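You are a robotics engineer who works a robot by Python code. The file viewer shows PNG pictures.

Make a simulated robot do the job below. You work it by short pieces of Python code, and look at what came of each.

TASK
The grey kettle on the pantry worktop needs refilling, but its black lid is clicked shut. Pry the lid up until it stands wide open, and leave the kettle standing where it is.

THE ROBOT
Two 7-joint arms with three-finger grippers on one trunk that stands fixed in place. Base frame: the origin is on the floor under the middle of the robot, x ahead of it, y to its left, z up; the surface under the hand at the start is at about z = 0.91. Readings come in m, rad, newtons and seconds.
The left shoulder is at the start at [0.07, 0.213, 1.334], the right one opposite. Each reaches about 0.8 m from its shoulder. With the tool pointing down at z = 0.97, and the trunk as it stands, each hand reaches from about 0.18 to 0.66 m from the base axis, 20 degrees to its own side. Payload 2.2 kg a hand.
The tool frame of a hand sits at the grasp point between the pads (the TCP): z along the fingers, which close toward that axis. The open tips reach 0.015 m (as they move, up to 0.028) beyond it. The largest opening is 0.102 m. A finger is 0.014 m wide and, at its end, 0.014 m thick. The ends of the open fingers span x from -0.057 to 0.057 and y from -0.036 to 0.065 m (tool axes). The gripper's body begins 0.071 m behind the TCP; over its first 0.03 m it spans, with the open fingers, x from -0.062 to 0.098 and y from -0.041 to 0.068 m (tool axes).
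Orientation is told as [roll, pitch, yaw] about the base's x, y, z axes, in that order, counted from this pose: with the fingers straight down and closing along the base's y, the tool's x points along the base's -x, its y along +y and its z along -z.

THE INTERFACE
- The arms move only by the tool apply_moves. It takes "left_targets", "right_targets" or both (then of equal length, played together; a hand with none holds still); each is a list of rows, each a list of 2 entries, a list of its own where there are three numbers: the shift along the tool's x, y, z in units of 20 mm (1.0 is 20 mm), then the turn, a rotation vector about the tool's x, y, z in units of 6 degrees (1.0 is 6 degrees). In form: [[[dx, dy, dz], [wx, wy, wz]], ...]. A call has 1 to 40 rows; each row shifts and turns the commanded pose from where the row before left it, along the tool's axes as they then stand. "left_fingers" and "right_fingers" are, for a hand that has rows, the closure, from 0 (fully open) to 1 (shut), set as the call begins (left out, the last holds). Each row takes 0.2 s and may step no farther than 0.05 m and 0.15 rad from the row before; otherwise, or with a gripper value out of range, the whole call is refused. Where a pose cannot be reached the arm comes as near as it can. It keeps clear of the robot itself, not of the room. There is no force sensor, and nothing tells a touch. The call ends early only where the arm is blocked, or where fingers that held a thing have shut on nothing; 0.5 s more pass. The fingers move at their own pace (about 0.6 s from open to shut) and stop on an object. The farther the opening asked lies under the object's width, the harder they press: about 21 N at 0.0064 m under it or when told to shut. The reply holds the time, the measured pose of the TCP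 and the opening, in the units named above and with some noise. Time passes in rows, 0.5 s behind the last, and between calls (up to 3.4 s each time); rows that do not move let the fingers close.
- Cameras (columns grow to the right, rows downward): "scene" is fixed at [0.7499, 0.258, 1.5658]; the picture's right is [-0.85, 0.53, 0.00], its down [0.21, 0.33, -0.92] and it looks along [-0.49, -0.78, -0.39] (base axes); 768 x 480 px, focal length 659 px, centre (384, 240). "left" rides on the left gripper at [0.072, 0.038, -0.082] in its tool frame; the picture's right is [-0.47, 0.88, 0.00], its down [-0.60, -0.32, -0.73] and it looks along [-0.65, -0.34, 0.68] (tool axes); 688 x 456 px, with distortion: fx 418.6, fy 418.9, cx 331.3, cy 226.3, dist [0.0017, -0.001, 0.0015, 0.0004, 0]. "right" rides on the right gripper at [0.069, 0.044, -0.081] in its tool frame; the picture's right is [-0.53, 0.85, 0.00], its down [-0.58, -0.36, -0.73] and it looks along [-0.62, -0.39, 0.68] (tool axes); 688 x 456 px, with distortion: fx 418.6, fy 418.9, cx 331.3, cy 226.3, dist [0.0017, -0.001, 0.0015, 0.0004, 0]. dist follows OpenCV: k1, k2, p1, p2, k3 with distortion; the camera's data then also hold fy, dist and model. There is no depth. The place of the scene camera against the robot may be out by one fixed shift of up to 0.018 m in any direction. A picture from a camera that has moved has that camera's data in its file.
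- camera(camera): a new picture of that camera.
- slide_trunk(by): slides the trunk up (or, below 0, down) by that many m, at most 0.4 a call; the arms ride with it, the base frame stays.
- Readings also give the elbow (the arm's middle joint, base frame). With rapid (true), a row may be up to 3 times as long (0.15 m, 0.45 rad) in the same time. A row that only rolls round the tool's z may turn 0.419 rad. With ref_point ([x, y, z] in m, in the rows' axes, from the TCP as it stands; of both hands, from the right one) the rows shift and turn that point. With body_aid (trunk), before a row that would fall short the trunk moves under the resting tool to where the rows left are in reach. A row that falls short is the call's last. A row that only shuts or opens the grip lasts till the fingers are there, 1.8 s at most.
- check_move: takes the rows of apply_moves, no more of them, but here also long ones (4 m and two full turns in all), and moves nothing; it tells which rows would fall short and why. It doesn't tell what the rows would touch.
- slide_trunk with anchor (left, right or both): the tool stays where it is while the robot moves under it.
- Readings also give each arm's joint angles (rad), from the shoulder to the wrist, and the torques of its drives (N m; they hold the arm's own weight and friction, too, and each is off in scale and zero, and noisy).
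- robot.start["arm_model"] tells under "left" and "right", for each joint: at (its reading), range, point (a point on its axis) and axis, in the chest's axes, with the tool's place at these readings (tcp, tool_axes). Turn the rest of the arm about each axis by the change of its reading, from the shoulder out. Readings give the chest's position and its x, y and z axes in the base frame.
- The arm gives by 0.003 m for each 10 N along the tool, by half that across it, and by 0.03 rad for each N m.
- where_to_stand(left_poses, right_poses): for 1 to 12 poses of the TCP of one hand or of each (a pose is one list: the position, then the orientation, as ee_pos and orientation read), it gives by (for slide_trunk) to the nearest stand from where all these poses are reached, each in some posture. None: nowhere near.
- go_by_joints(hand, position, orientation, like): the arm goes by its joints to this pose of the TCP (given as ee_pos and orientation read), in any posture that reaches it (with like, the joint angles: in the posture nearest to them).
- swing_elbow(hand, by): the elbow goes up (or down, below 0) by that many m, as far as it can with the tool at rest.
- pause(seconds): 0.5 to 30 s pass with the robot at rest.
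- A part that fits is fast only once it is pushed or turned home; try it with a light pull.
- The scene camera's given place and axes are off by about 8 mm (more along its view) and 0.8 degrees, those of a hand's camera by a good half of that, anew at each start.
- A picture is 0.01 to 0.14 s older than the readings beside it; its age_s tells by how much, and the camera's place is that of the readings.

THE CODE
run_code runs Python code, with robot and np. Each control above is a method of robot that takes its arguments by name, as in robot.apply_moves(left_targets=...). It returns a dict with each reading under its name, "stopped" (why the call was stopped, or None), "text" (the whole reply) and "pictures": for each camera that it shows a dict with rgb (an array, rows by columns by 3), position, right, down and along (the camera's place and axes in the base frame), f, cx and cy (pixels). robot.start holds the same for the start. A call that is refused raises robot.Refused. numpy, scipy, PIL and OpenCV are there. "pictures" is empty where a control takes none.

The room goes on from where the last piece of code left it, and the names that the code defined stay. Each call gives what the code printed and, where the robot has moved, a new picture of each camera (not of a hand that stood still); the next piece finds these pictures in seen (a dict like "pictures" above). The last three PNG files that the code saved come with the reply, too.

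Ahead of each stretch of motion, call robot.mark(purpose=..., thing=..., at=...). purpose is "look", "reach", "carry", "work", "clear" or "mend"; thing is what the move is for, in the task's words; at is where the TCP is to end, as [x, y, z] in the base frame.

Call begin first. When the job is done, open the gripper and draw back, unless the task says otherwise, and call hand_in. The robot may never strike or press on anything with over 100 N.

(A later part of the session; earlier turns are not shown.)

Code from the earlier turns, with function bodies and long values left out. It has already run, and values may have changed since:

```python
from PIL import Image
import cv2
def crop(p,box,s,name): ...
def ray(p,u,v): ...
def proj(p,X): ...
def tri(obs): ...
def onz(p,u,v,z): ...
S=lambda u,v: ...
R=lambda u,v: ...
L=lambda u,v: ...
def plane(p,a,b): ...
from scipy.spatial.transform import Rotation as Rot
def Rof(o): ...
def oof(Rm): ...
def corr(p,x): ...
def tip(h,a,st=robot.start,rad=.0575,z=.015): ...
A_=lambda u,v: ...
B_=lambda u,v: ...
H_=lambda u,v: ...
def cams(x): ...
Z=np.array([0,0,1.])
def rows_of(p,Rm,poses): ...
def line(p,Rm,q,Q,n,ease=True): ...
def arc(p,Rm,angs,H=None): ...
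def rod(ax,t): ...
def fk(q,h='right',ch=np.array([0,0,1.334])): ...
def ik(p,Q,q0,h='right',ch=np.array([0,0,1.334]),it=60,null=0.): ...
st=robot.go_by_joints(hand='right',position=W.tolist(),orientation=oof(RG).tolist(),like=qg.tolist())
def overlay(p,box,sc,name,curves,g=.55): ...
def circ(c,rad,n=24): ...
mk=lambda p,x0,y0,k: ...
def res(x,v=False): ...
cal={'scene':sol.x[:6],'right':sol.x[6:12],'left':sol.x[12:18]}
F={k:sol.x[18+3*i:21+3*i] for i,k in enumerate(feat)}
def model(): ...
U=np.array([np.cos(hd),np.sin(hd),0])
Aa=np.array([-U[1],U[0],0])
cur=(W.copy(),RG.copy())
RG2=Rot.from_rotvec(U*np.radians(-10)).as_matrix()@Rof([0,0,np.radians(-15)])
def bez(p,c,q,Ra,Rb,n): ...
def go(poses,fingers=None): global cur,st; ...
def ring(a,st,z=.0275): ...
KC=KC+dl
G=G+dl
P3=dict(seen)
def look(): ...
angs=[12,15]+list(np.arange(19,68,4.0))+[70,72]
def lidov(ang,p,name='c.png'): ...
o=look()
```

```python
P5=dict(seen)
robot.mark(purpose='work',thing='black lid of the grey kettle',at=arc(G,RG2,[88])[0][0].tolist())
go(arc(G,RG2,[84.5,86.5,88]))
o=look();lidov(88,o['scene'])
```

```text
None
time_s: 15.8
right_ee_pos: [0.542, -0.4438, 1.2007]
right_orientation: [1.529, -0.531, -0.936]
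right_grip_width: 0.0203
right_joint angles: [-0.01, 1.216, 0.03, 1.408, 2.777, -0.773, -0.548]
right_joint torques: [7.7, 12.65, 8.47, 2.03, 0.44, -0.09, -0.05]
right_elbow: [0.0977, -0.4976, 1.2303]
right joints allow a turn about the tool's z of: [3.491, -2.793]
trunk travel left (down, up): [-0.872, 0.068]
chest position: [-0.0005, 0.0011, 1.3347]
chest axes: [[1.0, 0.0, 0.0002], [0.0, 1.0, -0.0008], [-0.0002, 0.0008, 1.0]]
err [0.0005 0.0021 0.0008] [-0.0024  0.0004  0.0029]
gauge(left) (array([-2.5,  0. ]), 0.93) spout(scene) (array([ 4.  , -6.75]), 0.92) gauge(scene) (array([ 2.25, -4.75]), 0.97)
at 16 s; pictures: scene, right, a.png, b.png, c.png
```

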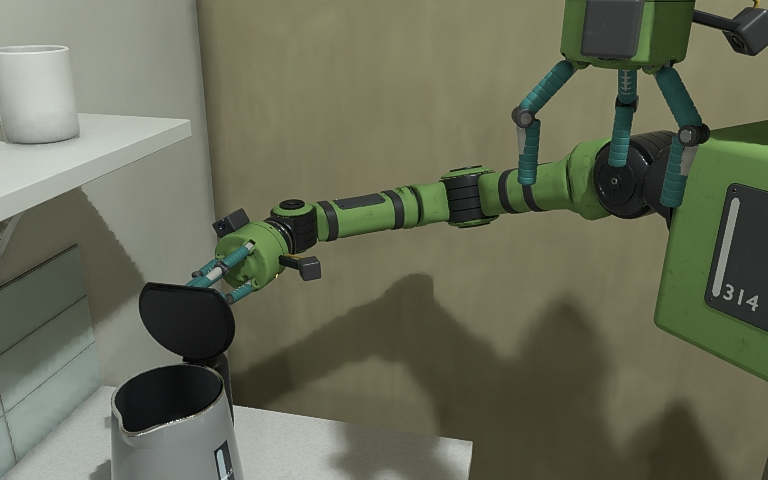

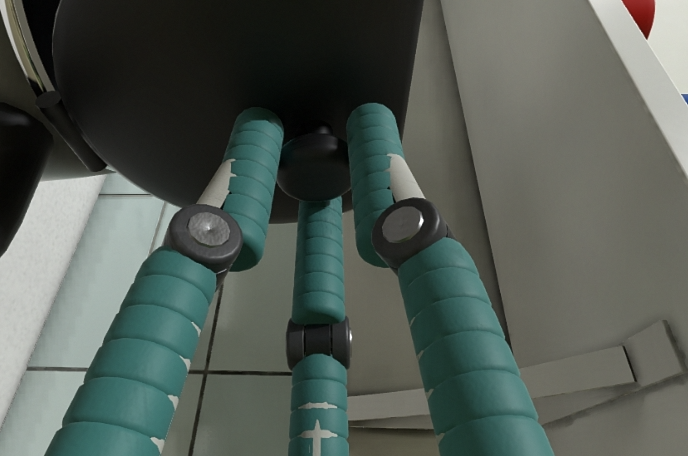

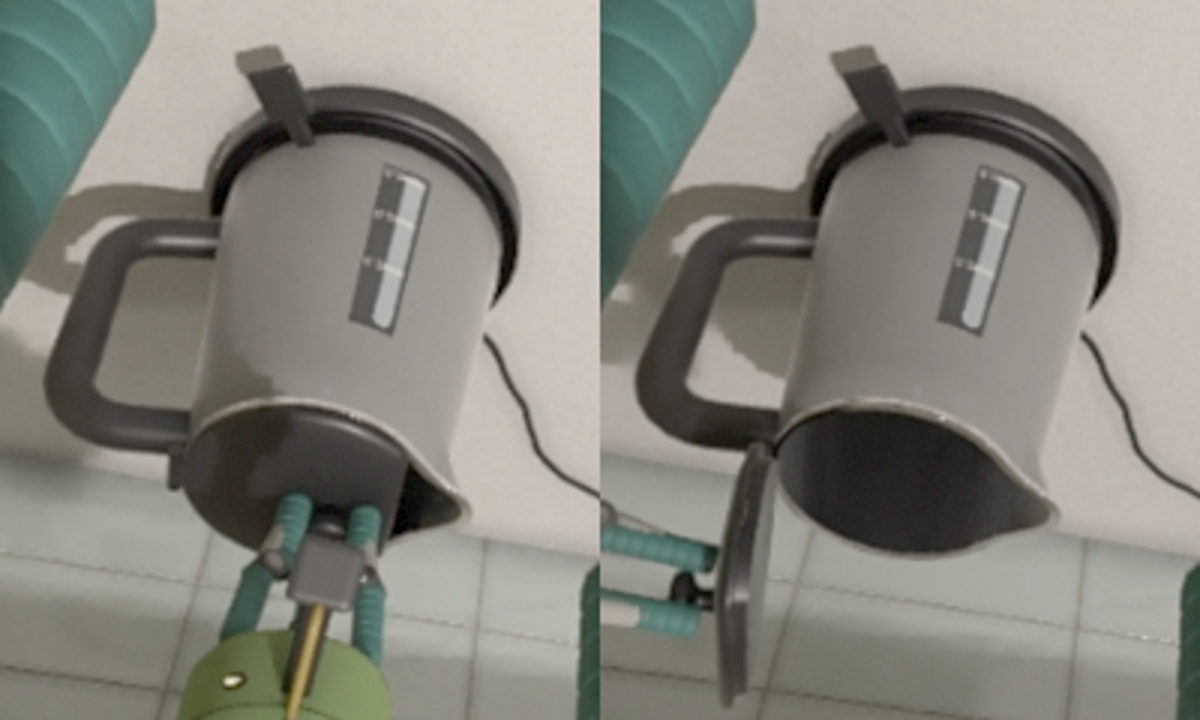

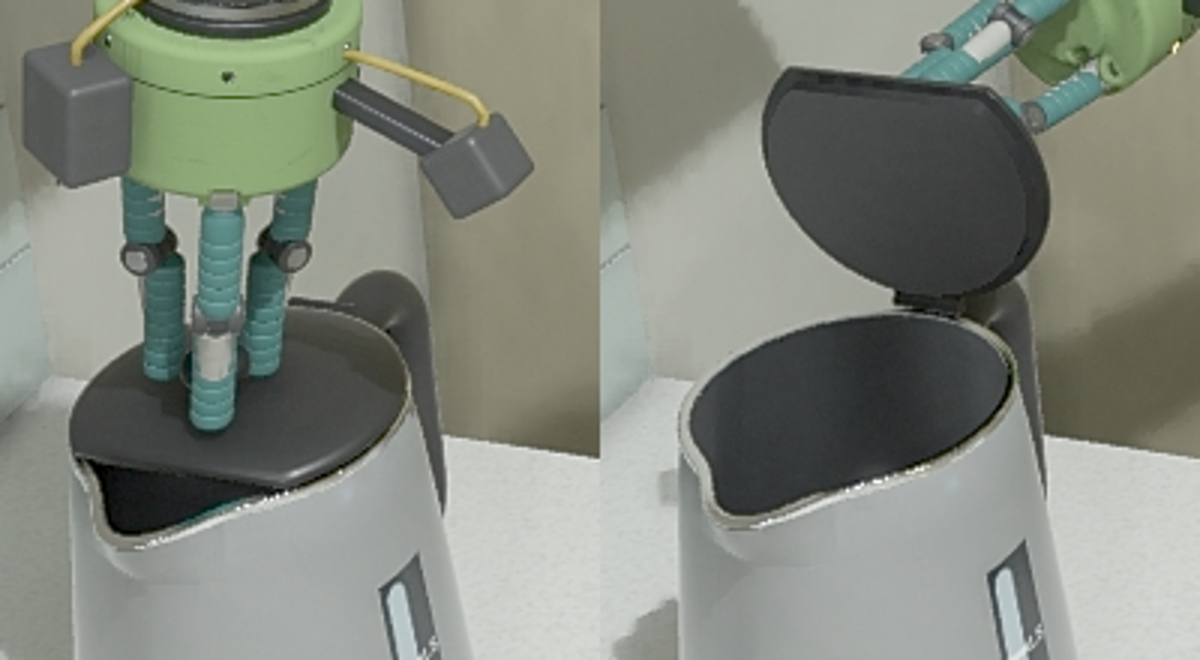

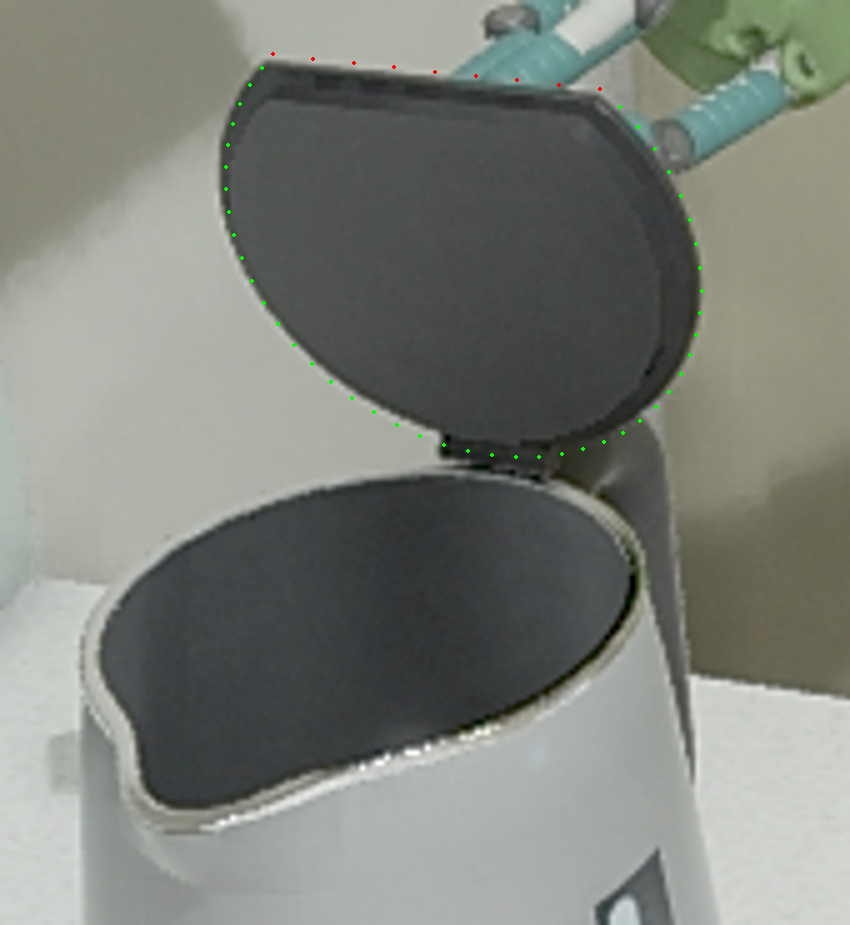

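```python
kt=RG2.T@(KC-G)
pa,Qa=arc(G,RG2,[82.3])[0];Qb=arc(G,RG2,[85.5])[0][1]
pb=pa+Qa@kt-Qb@kt-Z*.0005
robot.mark(purpose='mend',thing='grey kettle',at=pb.tolist())
go(line(*cur,pb,Qb,4))
o=look();lidov(82,o['scene'])
```

```text
None
time_s: 17.0
right_ee_pos: [0.5455, -0.4382, 1.2014]
right_orientation: [1.489, -0.535, -0.917]
right_grip_width: 0.0203
right_joint angles: [0.024, 1.18, 0.063, 1.429, 2.613, -0.771, -0.424]
right_joint torques: [8.69, 12.78, 8.91, 2.47, 0.51, 0.3, 0.11]
right_elbow: [0.102, -0.4942, 1.2207]
right joints allow a turn about the tool's z of: [3.491, -2.967]
trunk travel left (down, up): [-0.872, 0.068]
chest position: [-0.0006, 0.0008, 1.3337]
chest axes: [[1.0, 0.0, 0.0005], [0.0, 1.0, -0.0005], [-0.0005, 0.0005, 1.0]]
err [-0.0014  0.0023 -0.0004] [ 0.0047 -0.0053  0.0016]
gauge(left) (array([-0.75, -0.75]), 0.99) spout(scene) (array([2., 0.]), 0.96) gauge(scene) (array([ 1.5, -0.5]), 0.98)
at 17 s; pictures: scene, right, a.png, b.png, c.png
```

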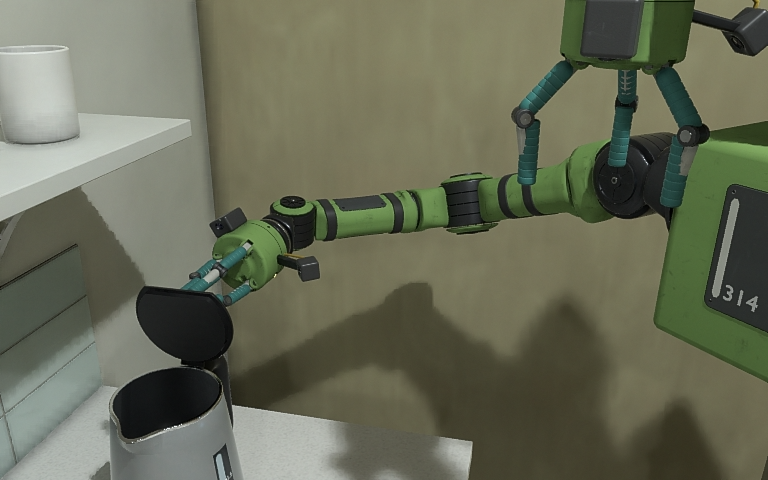

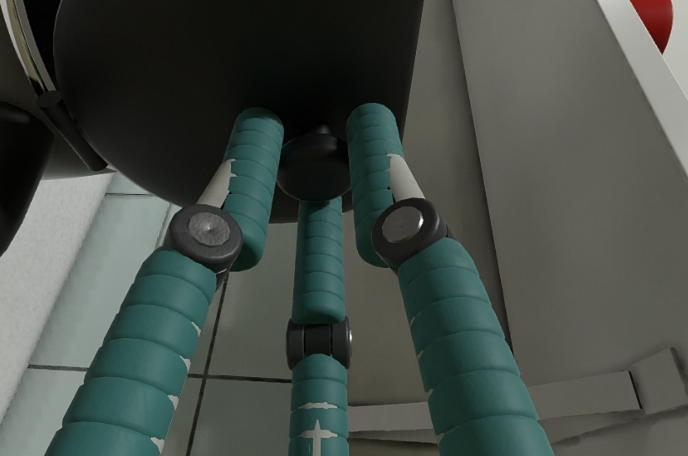

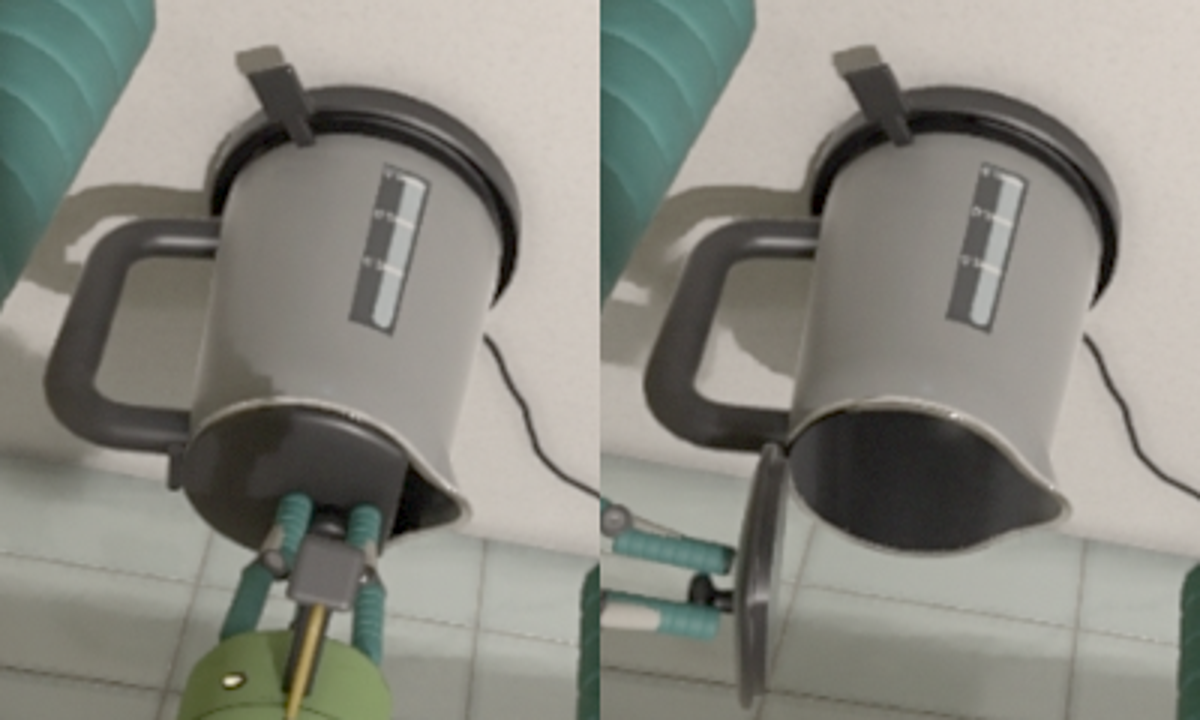

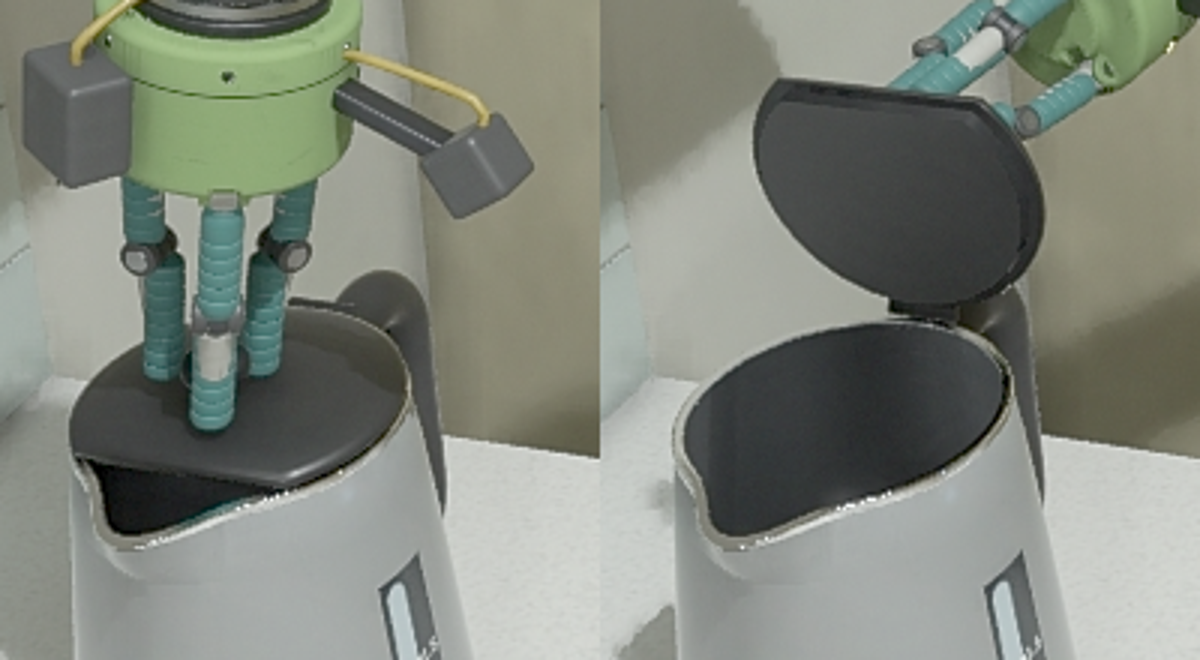

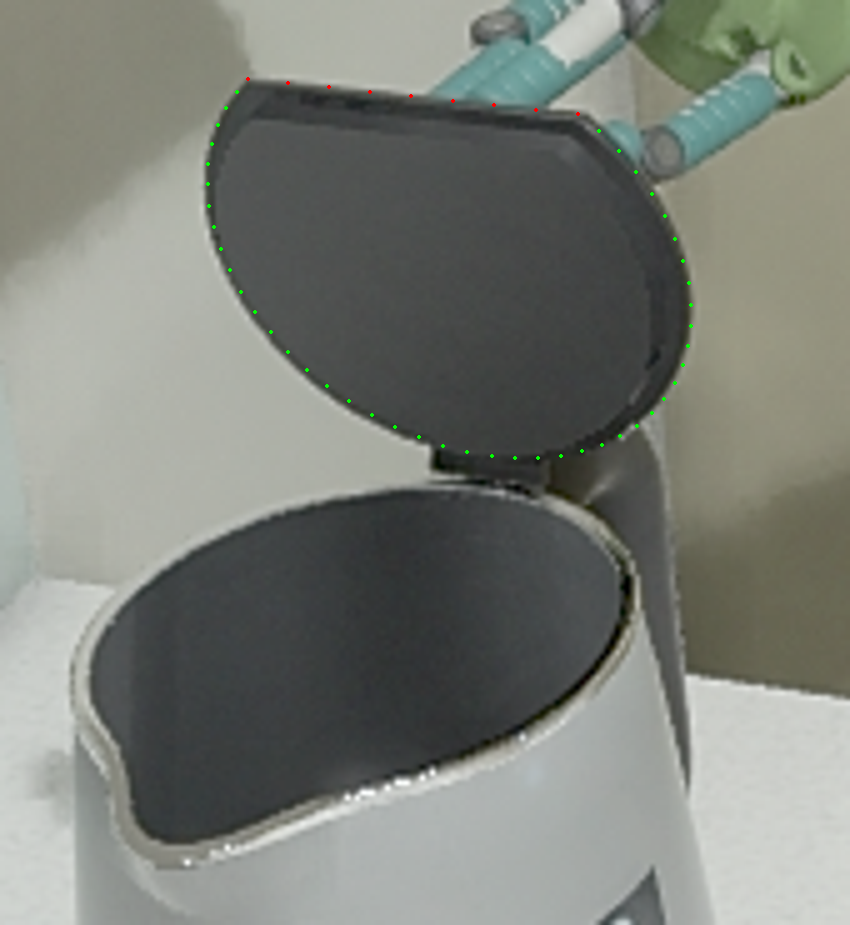

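```python
p,Q=cur;end=p-Q[:,2]*.085+Aa*.06+Z*.04
path=bez(p,p-Q[:,2]*.07,end,Q,Q,9)
ck=robot.check_move(right_targets=rows_of(p,Q,path))['text'];print(ck)
if 'every row' in ck:
    robot.mark(purpose='clear',thing='black lid of the grey kettle',at=end.tolist())
    go([cur],.62)
    if st['right_grip_width']>.031: go(path,0.0)
    o=look();lidov(82,o['scene'])
```

```text
every row is in reach
None
time_s: 17.7
right_ee_pos: [0.5469, -0.4414, 1.2019]
right_orientation: [1.478, -0.54, -0.913]
right_grip_width: 0.0364
right_joint angles: [0.023, 1.185, 0.061, 1.429, 2.608, -0.771, -0.422]
right_joint torques: [10.38, 13.86, 9.5, 3.76, 1.13, 0.09, 0.01]
right_elbow: [0.1007, -0.4897, 1.2225]
right joints allow a turn about the tool's z of: [3.491, -2.967]
trunk travel left (down, up): [-0.872, 0.068]
chest position: [-0.0006, -0.0001, 1.3337]
chest axes: [[1.0, 0.0, 0.0001], [0.0, 1.0, 0.0], [-0.0001, 0.0, 1.0]]
err [-0.     -0.0009  0.0001] [-0.0051 -0.0008  0.    ]
None
time_s: 19.8
right_ee_pos: [0.4327, -0.448, 1.2495]
right_orientation: [1.477, -0.541, -0.912]
right_grip_width: 0.0999
right_joint angles: [-0.553, 0.969, 0.874, 1.787, 2.339, -0.942, -0.099]
right_joint torques: [5.09, 10.7, 9.06, 4.13, 1.18, 0.38, -0.01]
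right_elbow: [0.0025, -0.4722, 1.1961]
right joints allow a turn about the tool's z of: [3.491, -3.142]
trunk travel left (down, up): [-0.872, 0.068]
chest position: [-0.0004, 0.0002, 1.3359]
chest axes: [[1.0, 0.0, 0.0001], [0.0, 1.0, -0.0001], [-0.0001, 0.0001, 1.0]]
err [-0.0023 -0.0014  0.0011] [-0.0064 -0.0008  0.0005]
gauge(left) (array([-0.5 , -0.75]), 0.99) spout(scene) (array([2.25, 0.  ]), 0.95) gauge(scene) (array([ 1.5, -0.5]), 0.98)
at 20 s; pictures: scene, right, a.png, b.png, c.png
```

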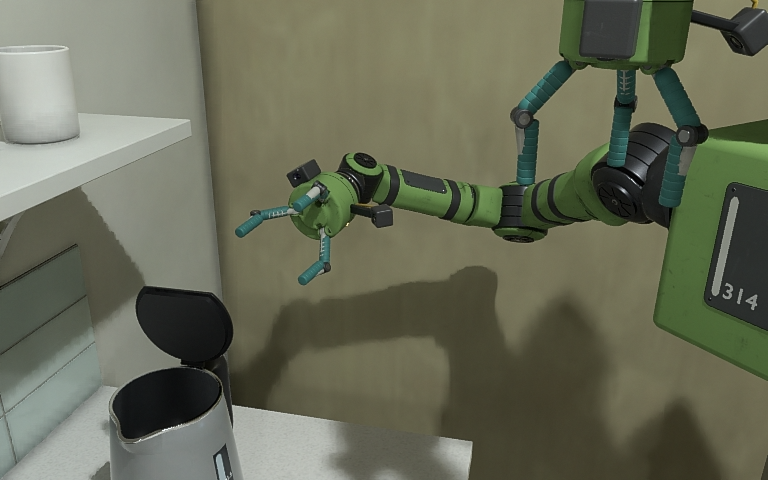

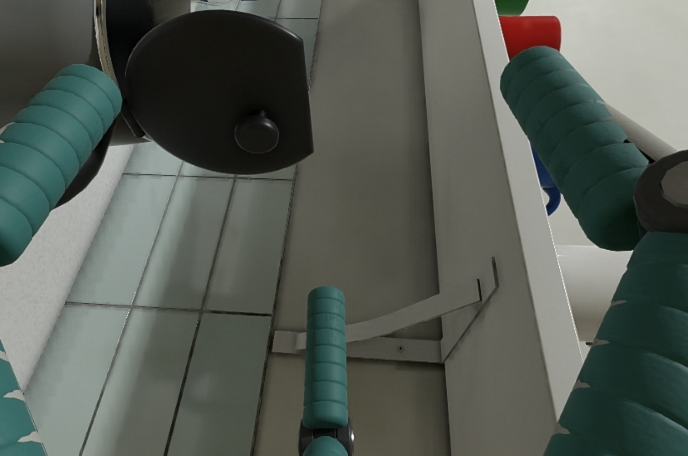

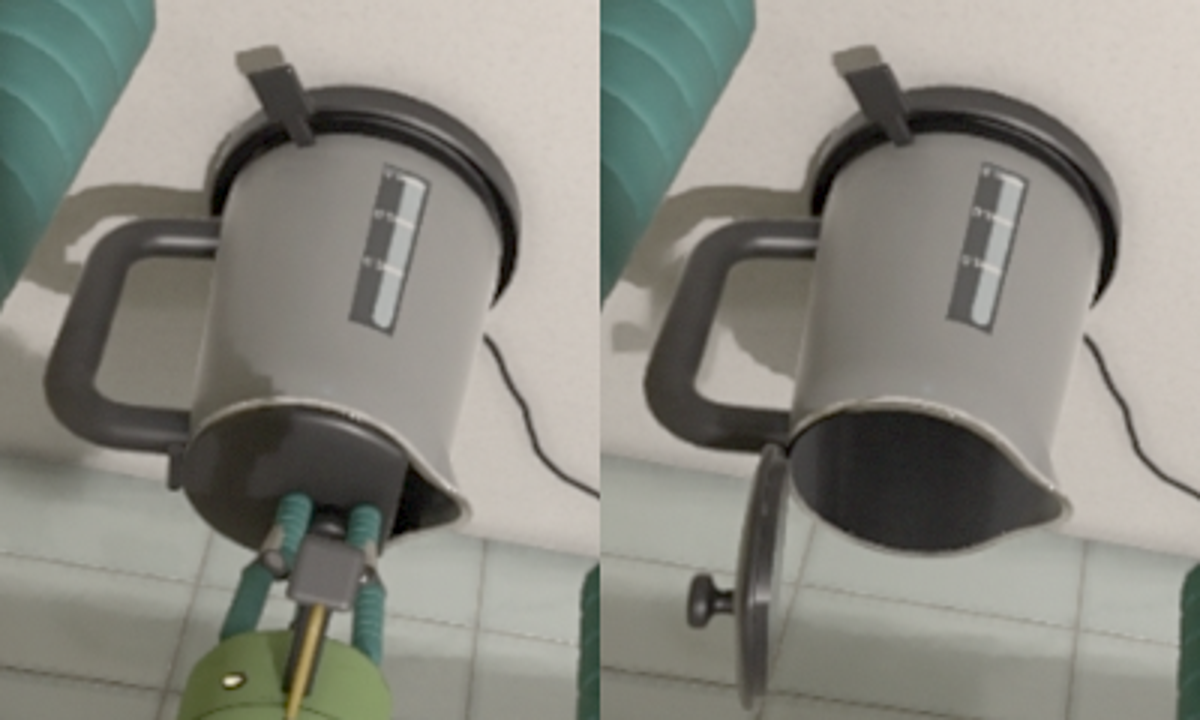

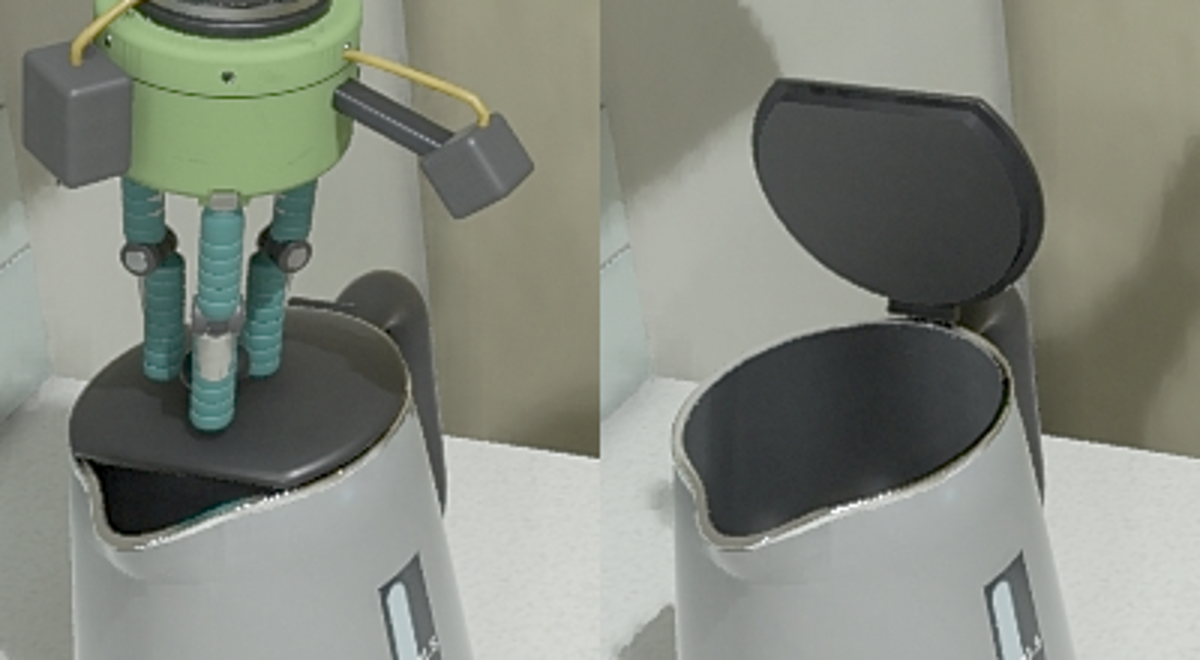

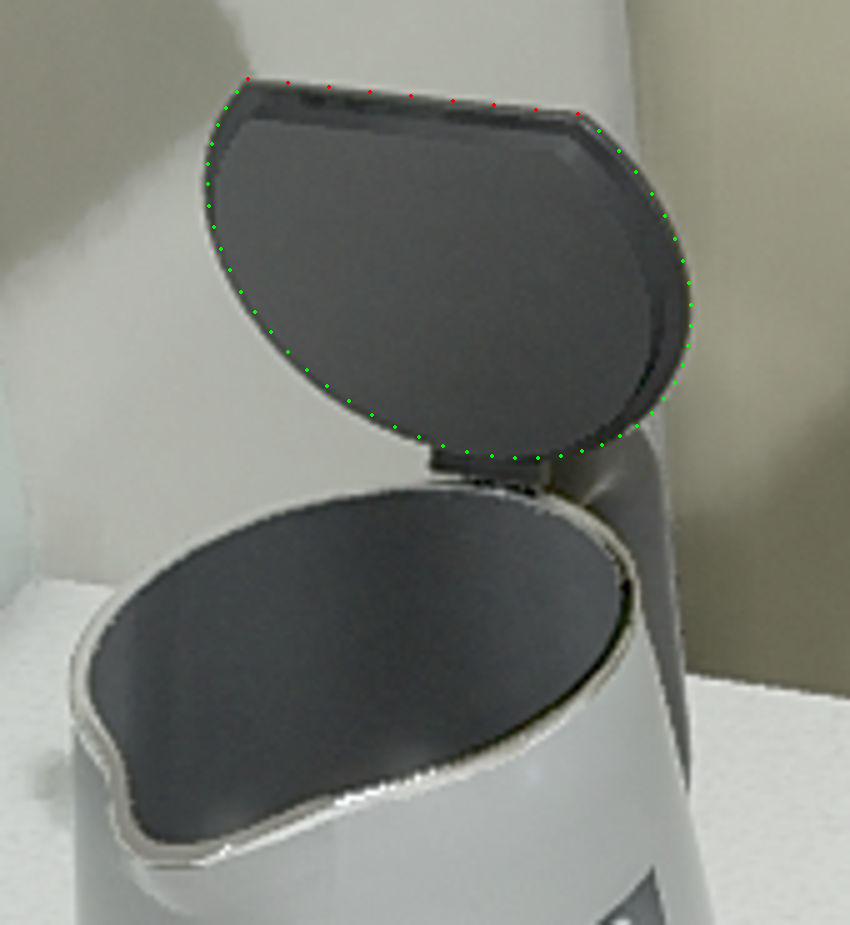

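```python
robot.pause(seconds=2)
o2=robot.camera(camera='scene')['pictures']['scene'];lidov(82,o2)
```

```text
at 22 s; pictures: scene, c.png
```

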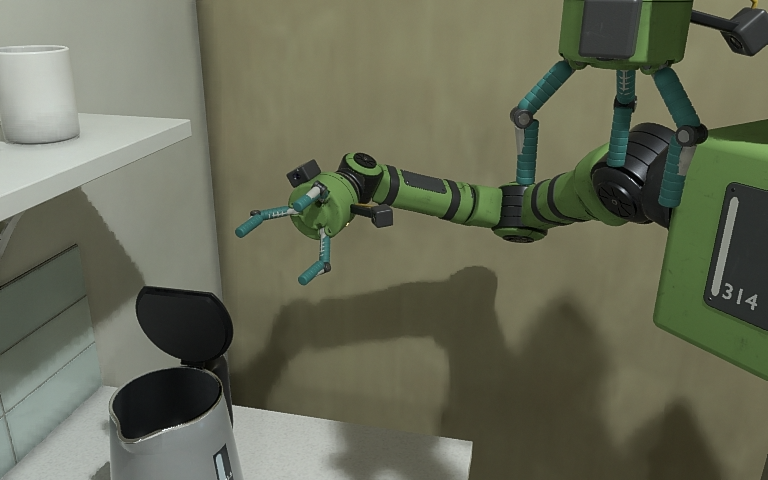

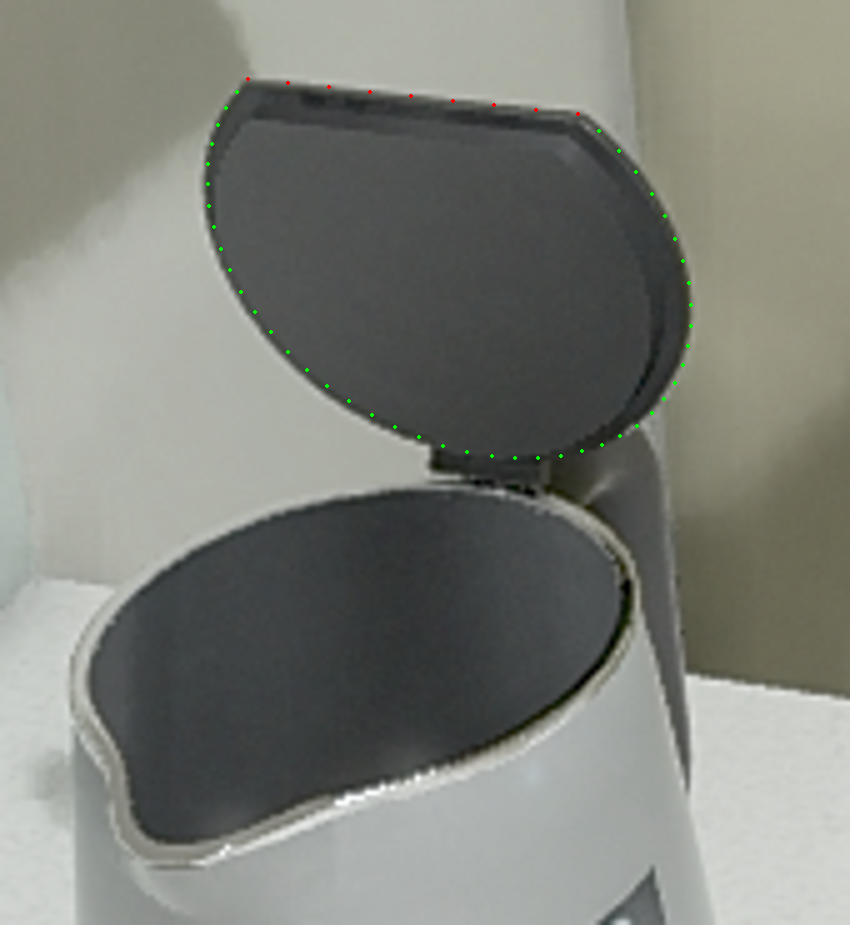

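Request:
hand_in()

```text
Handed in.
```

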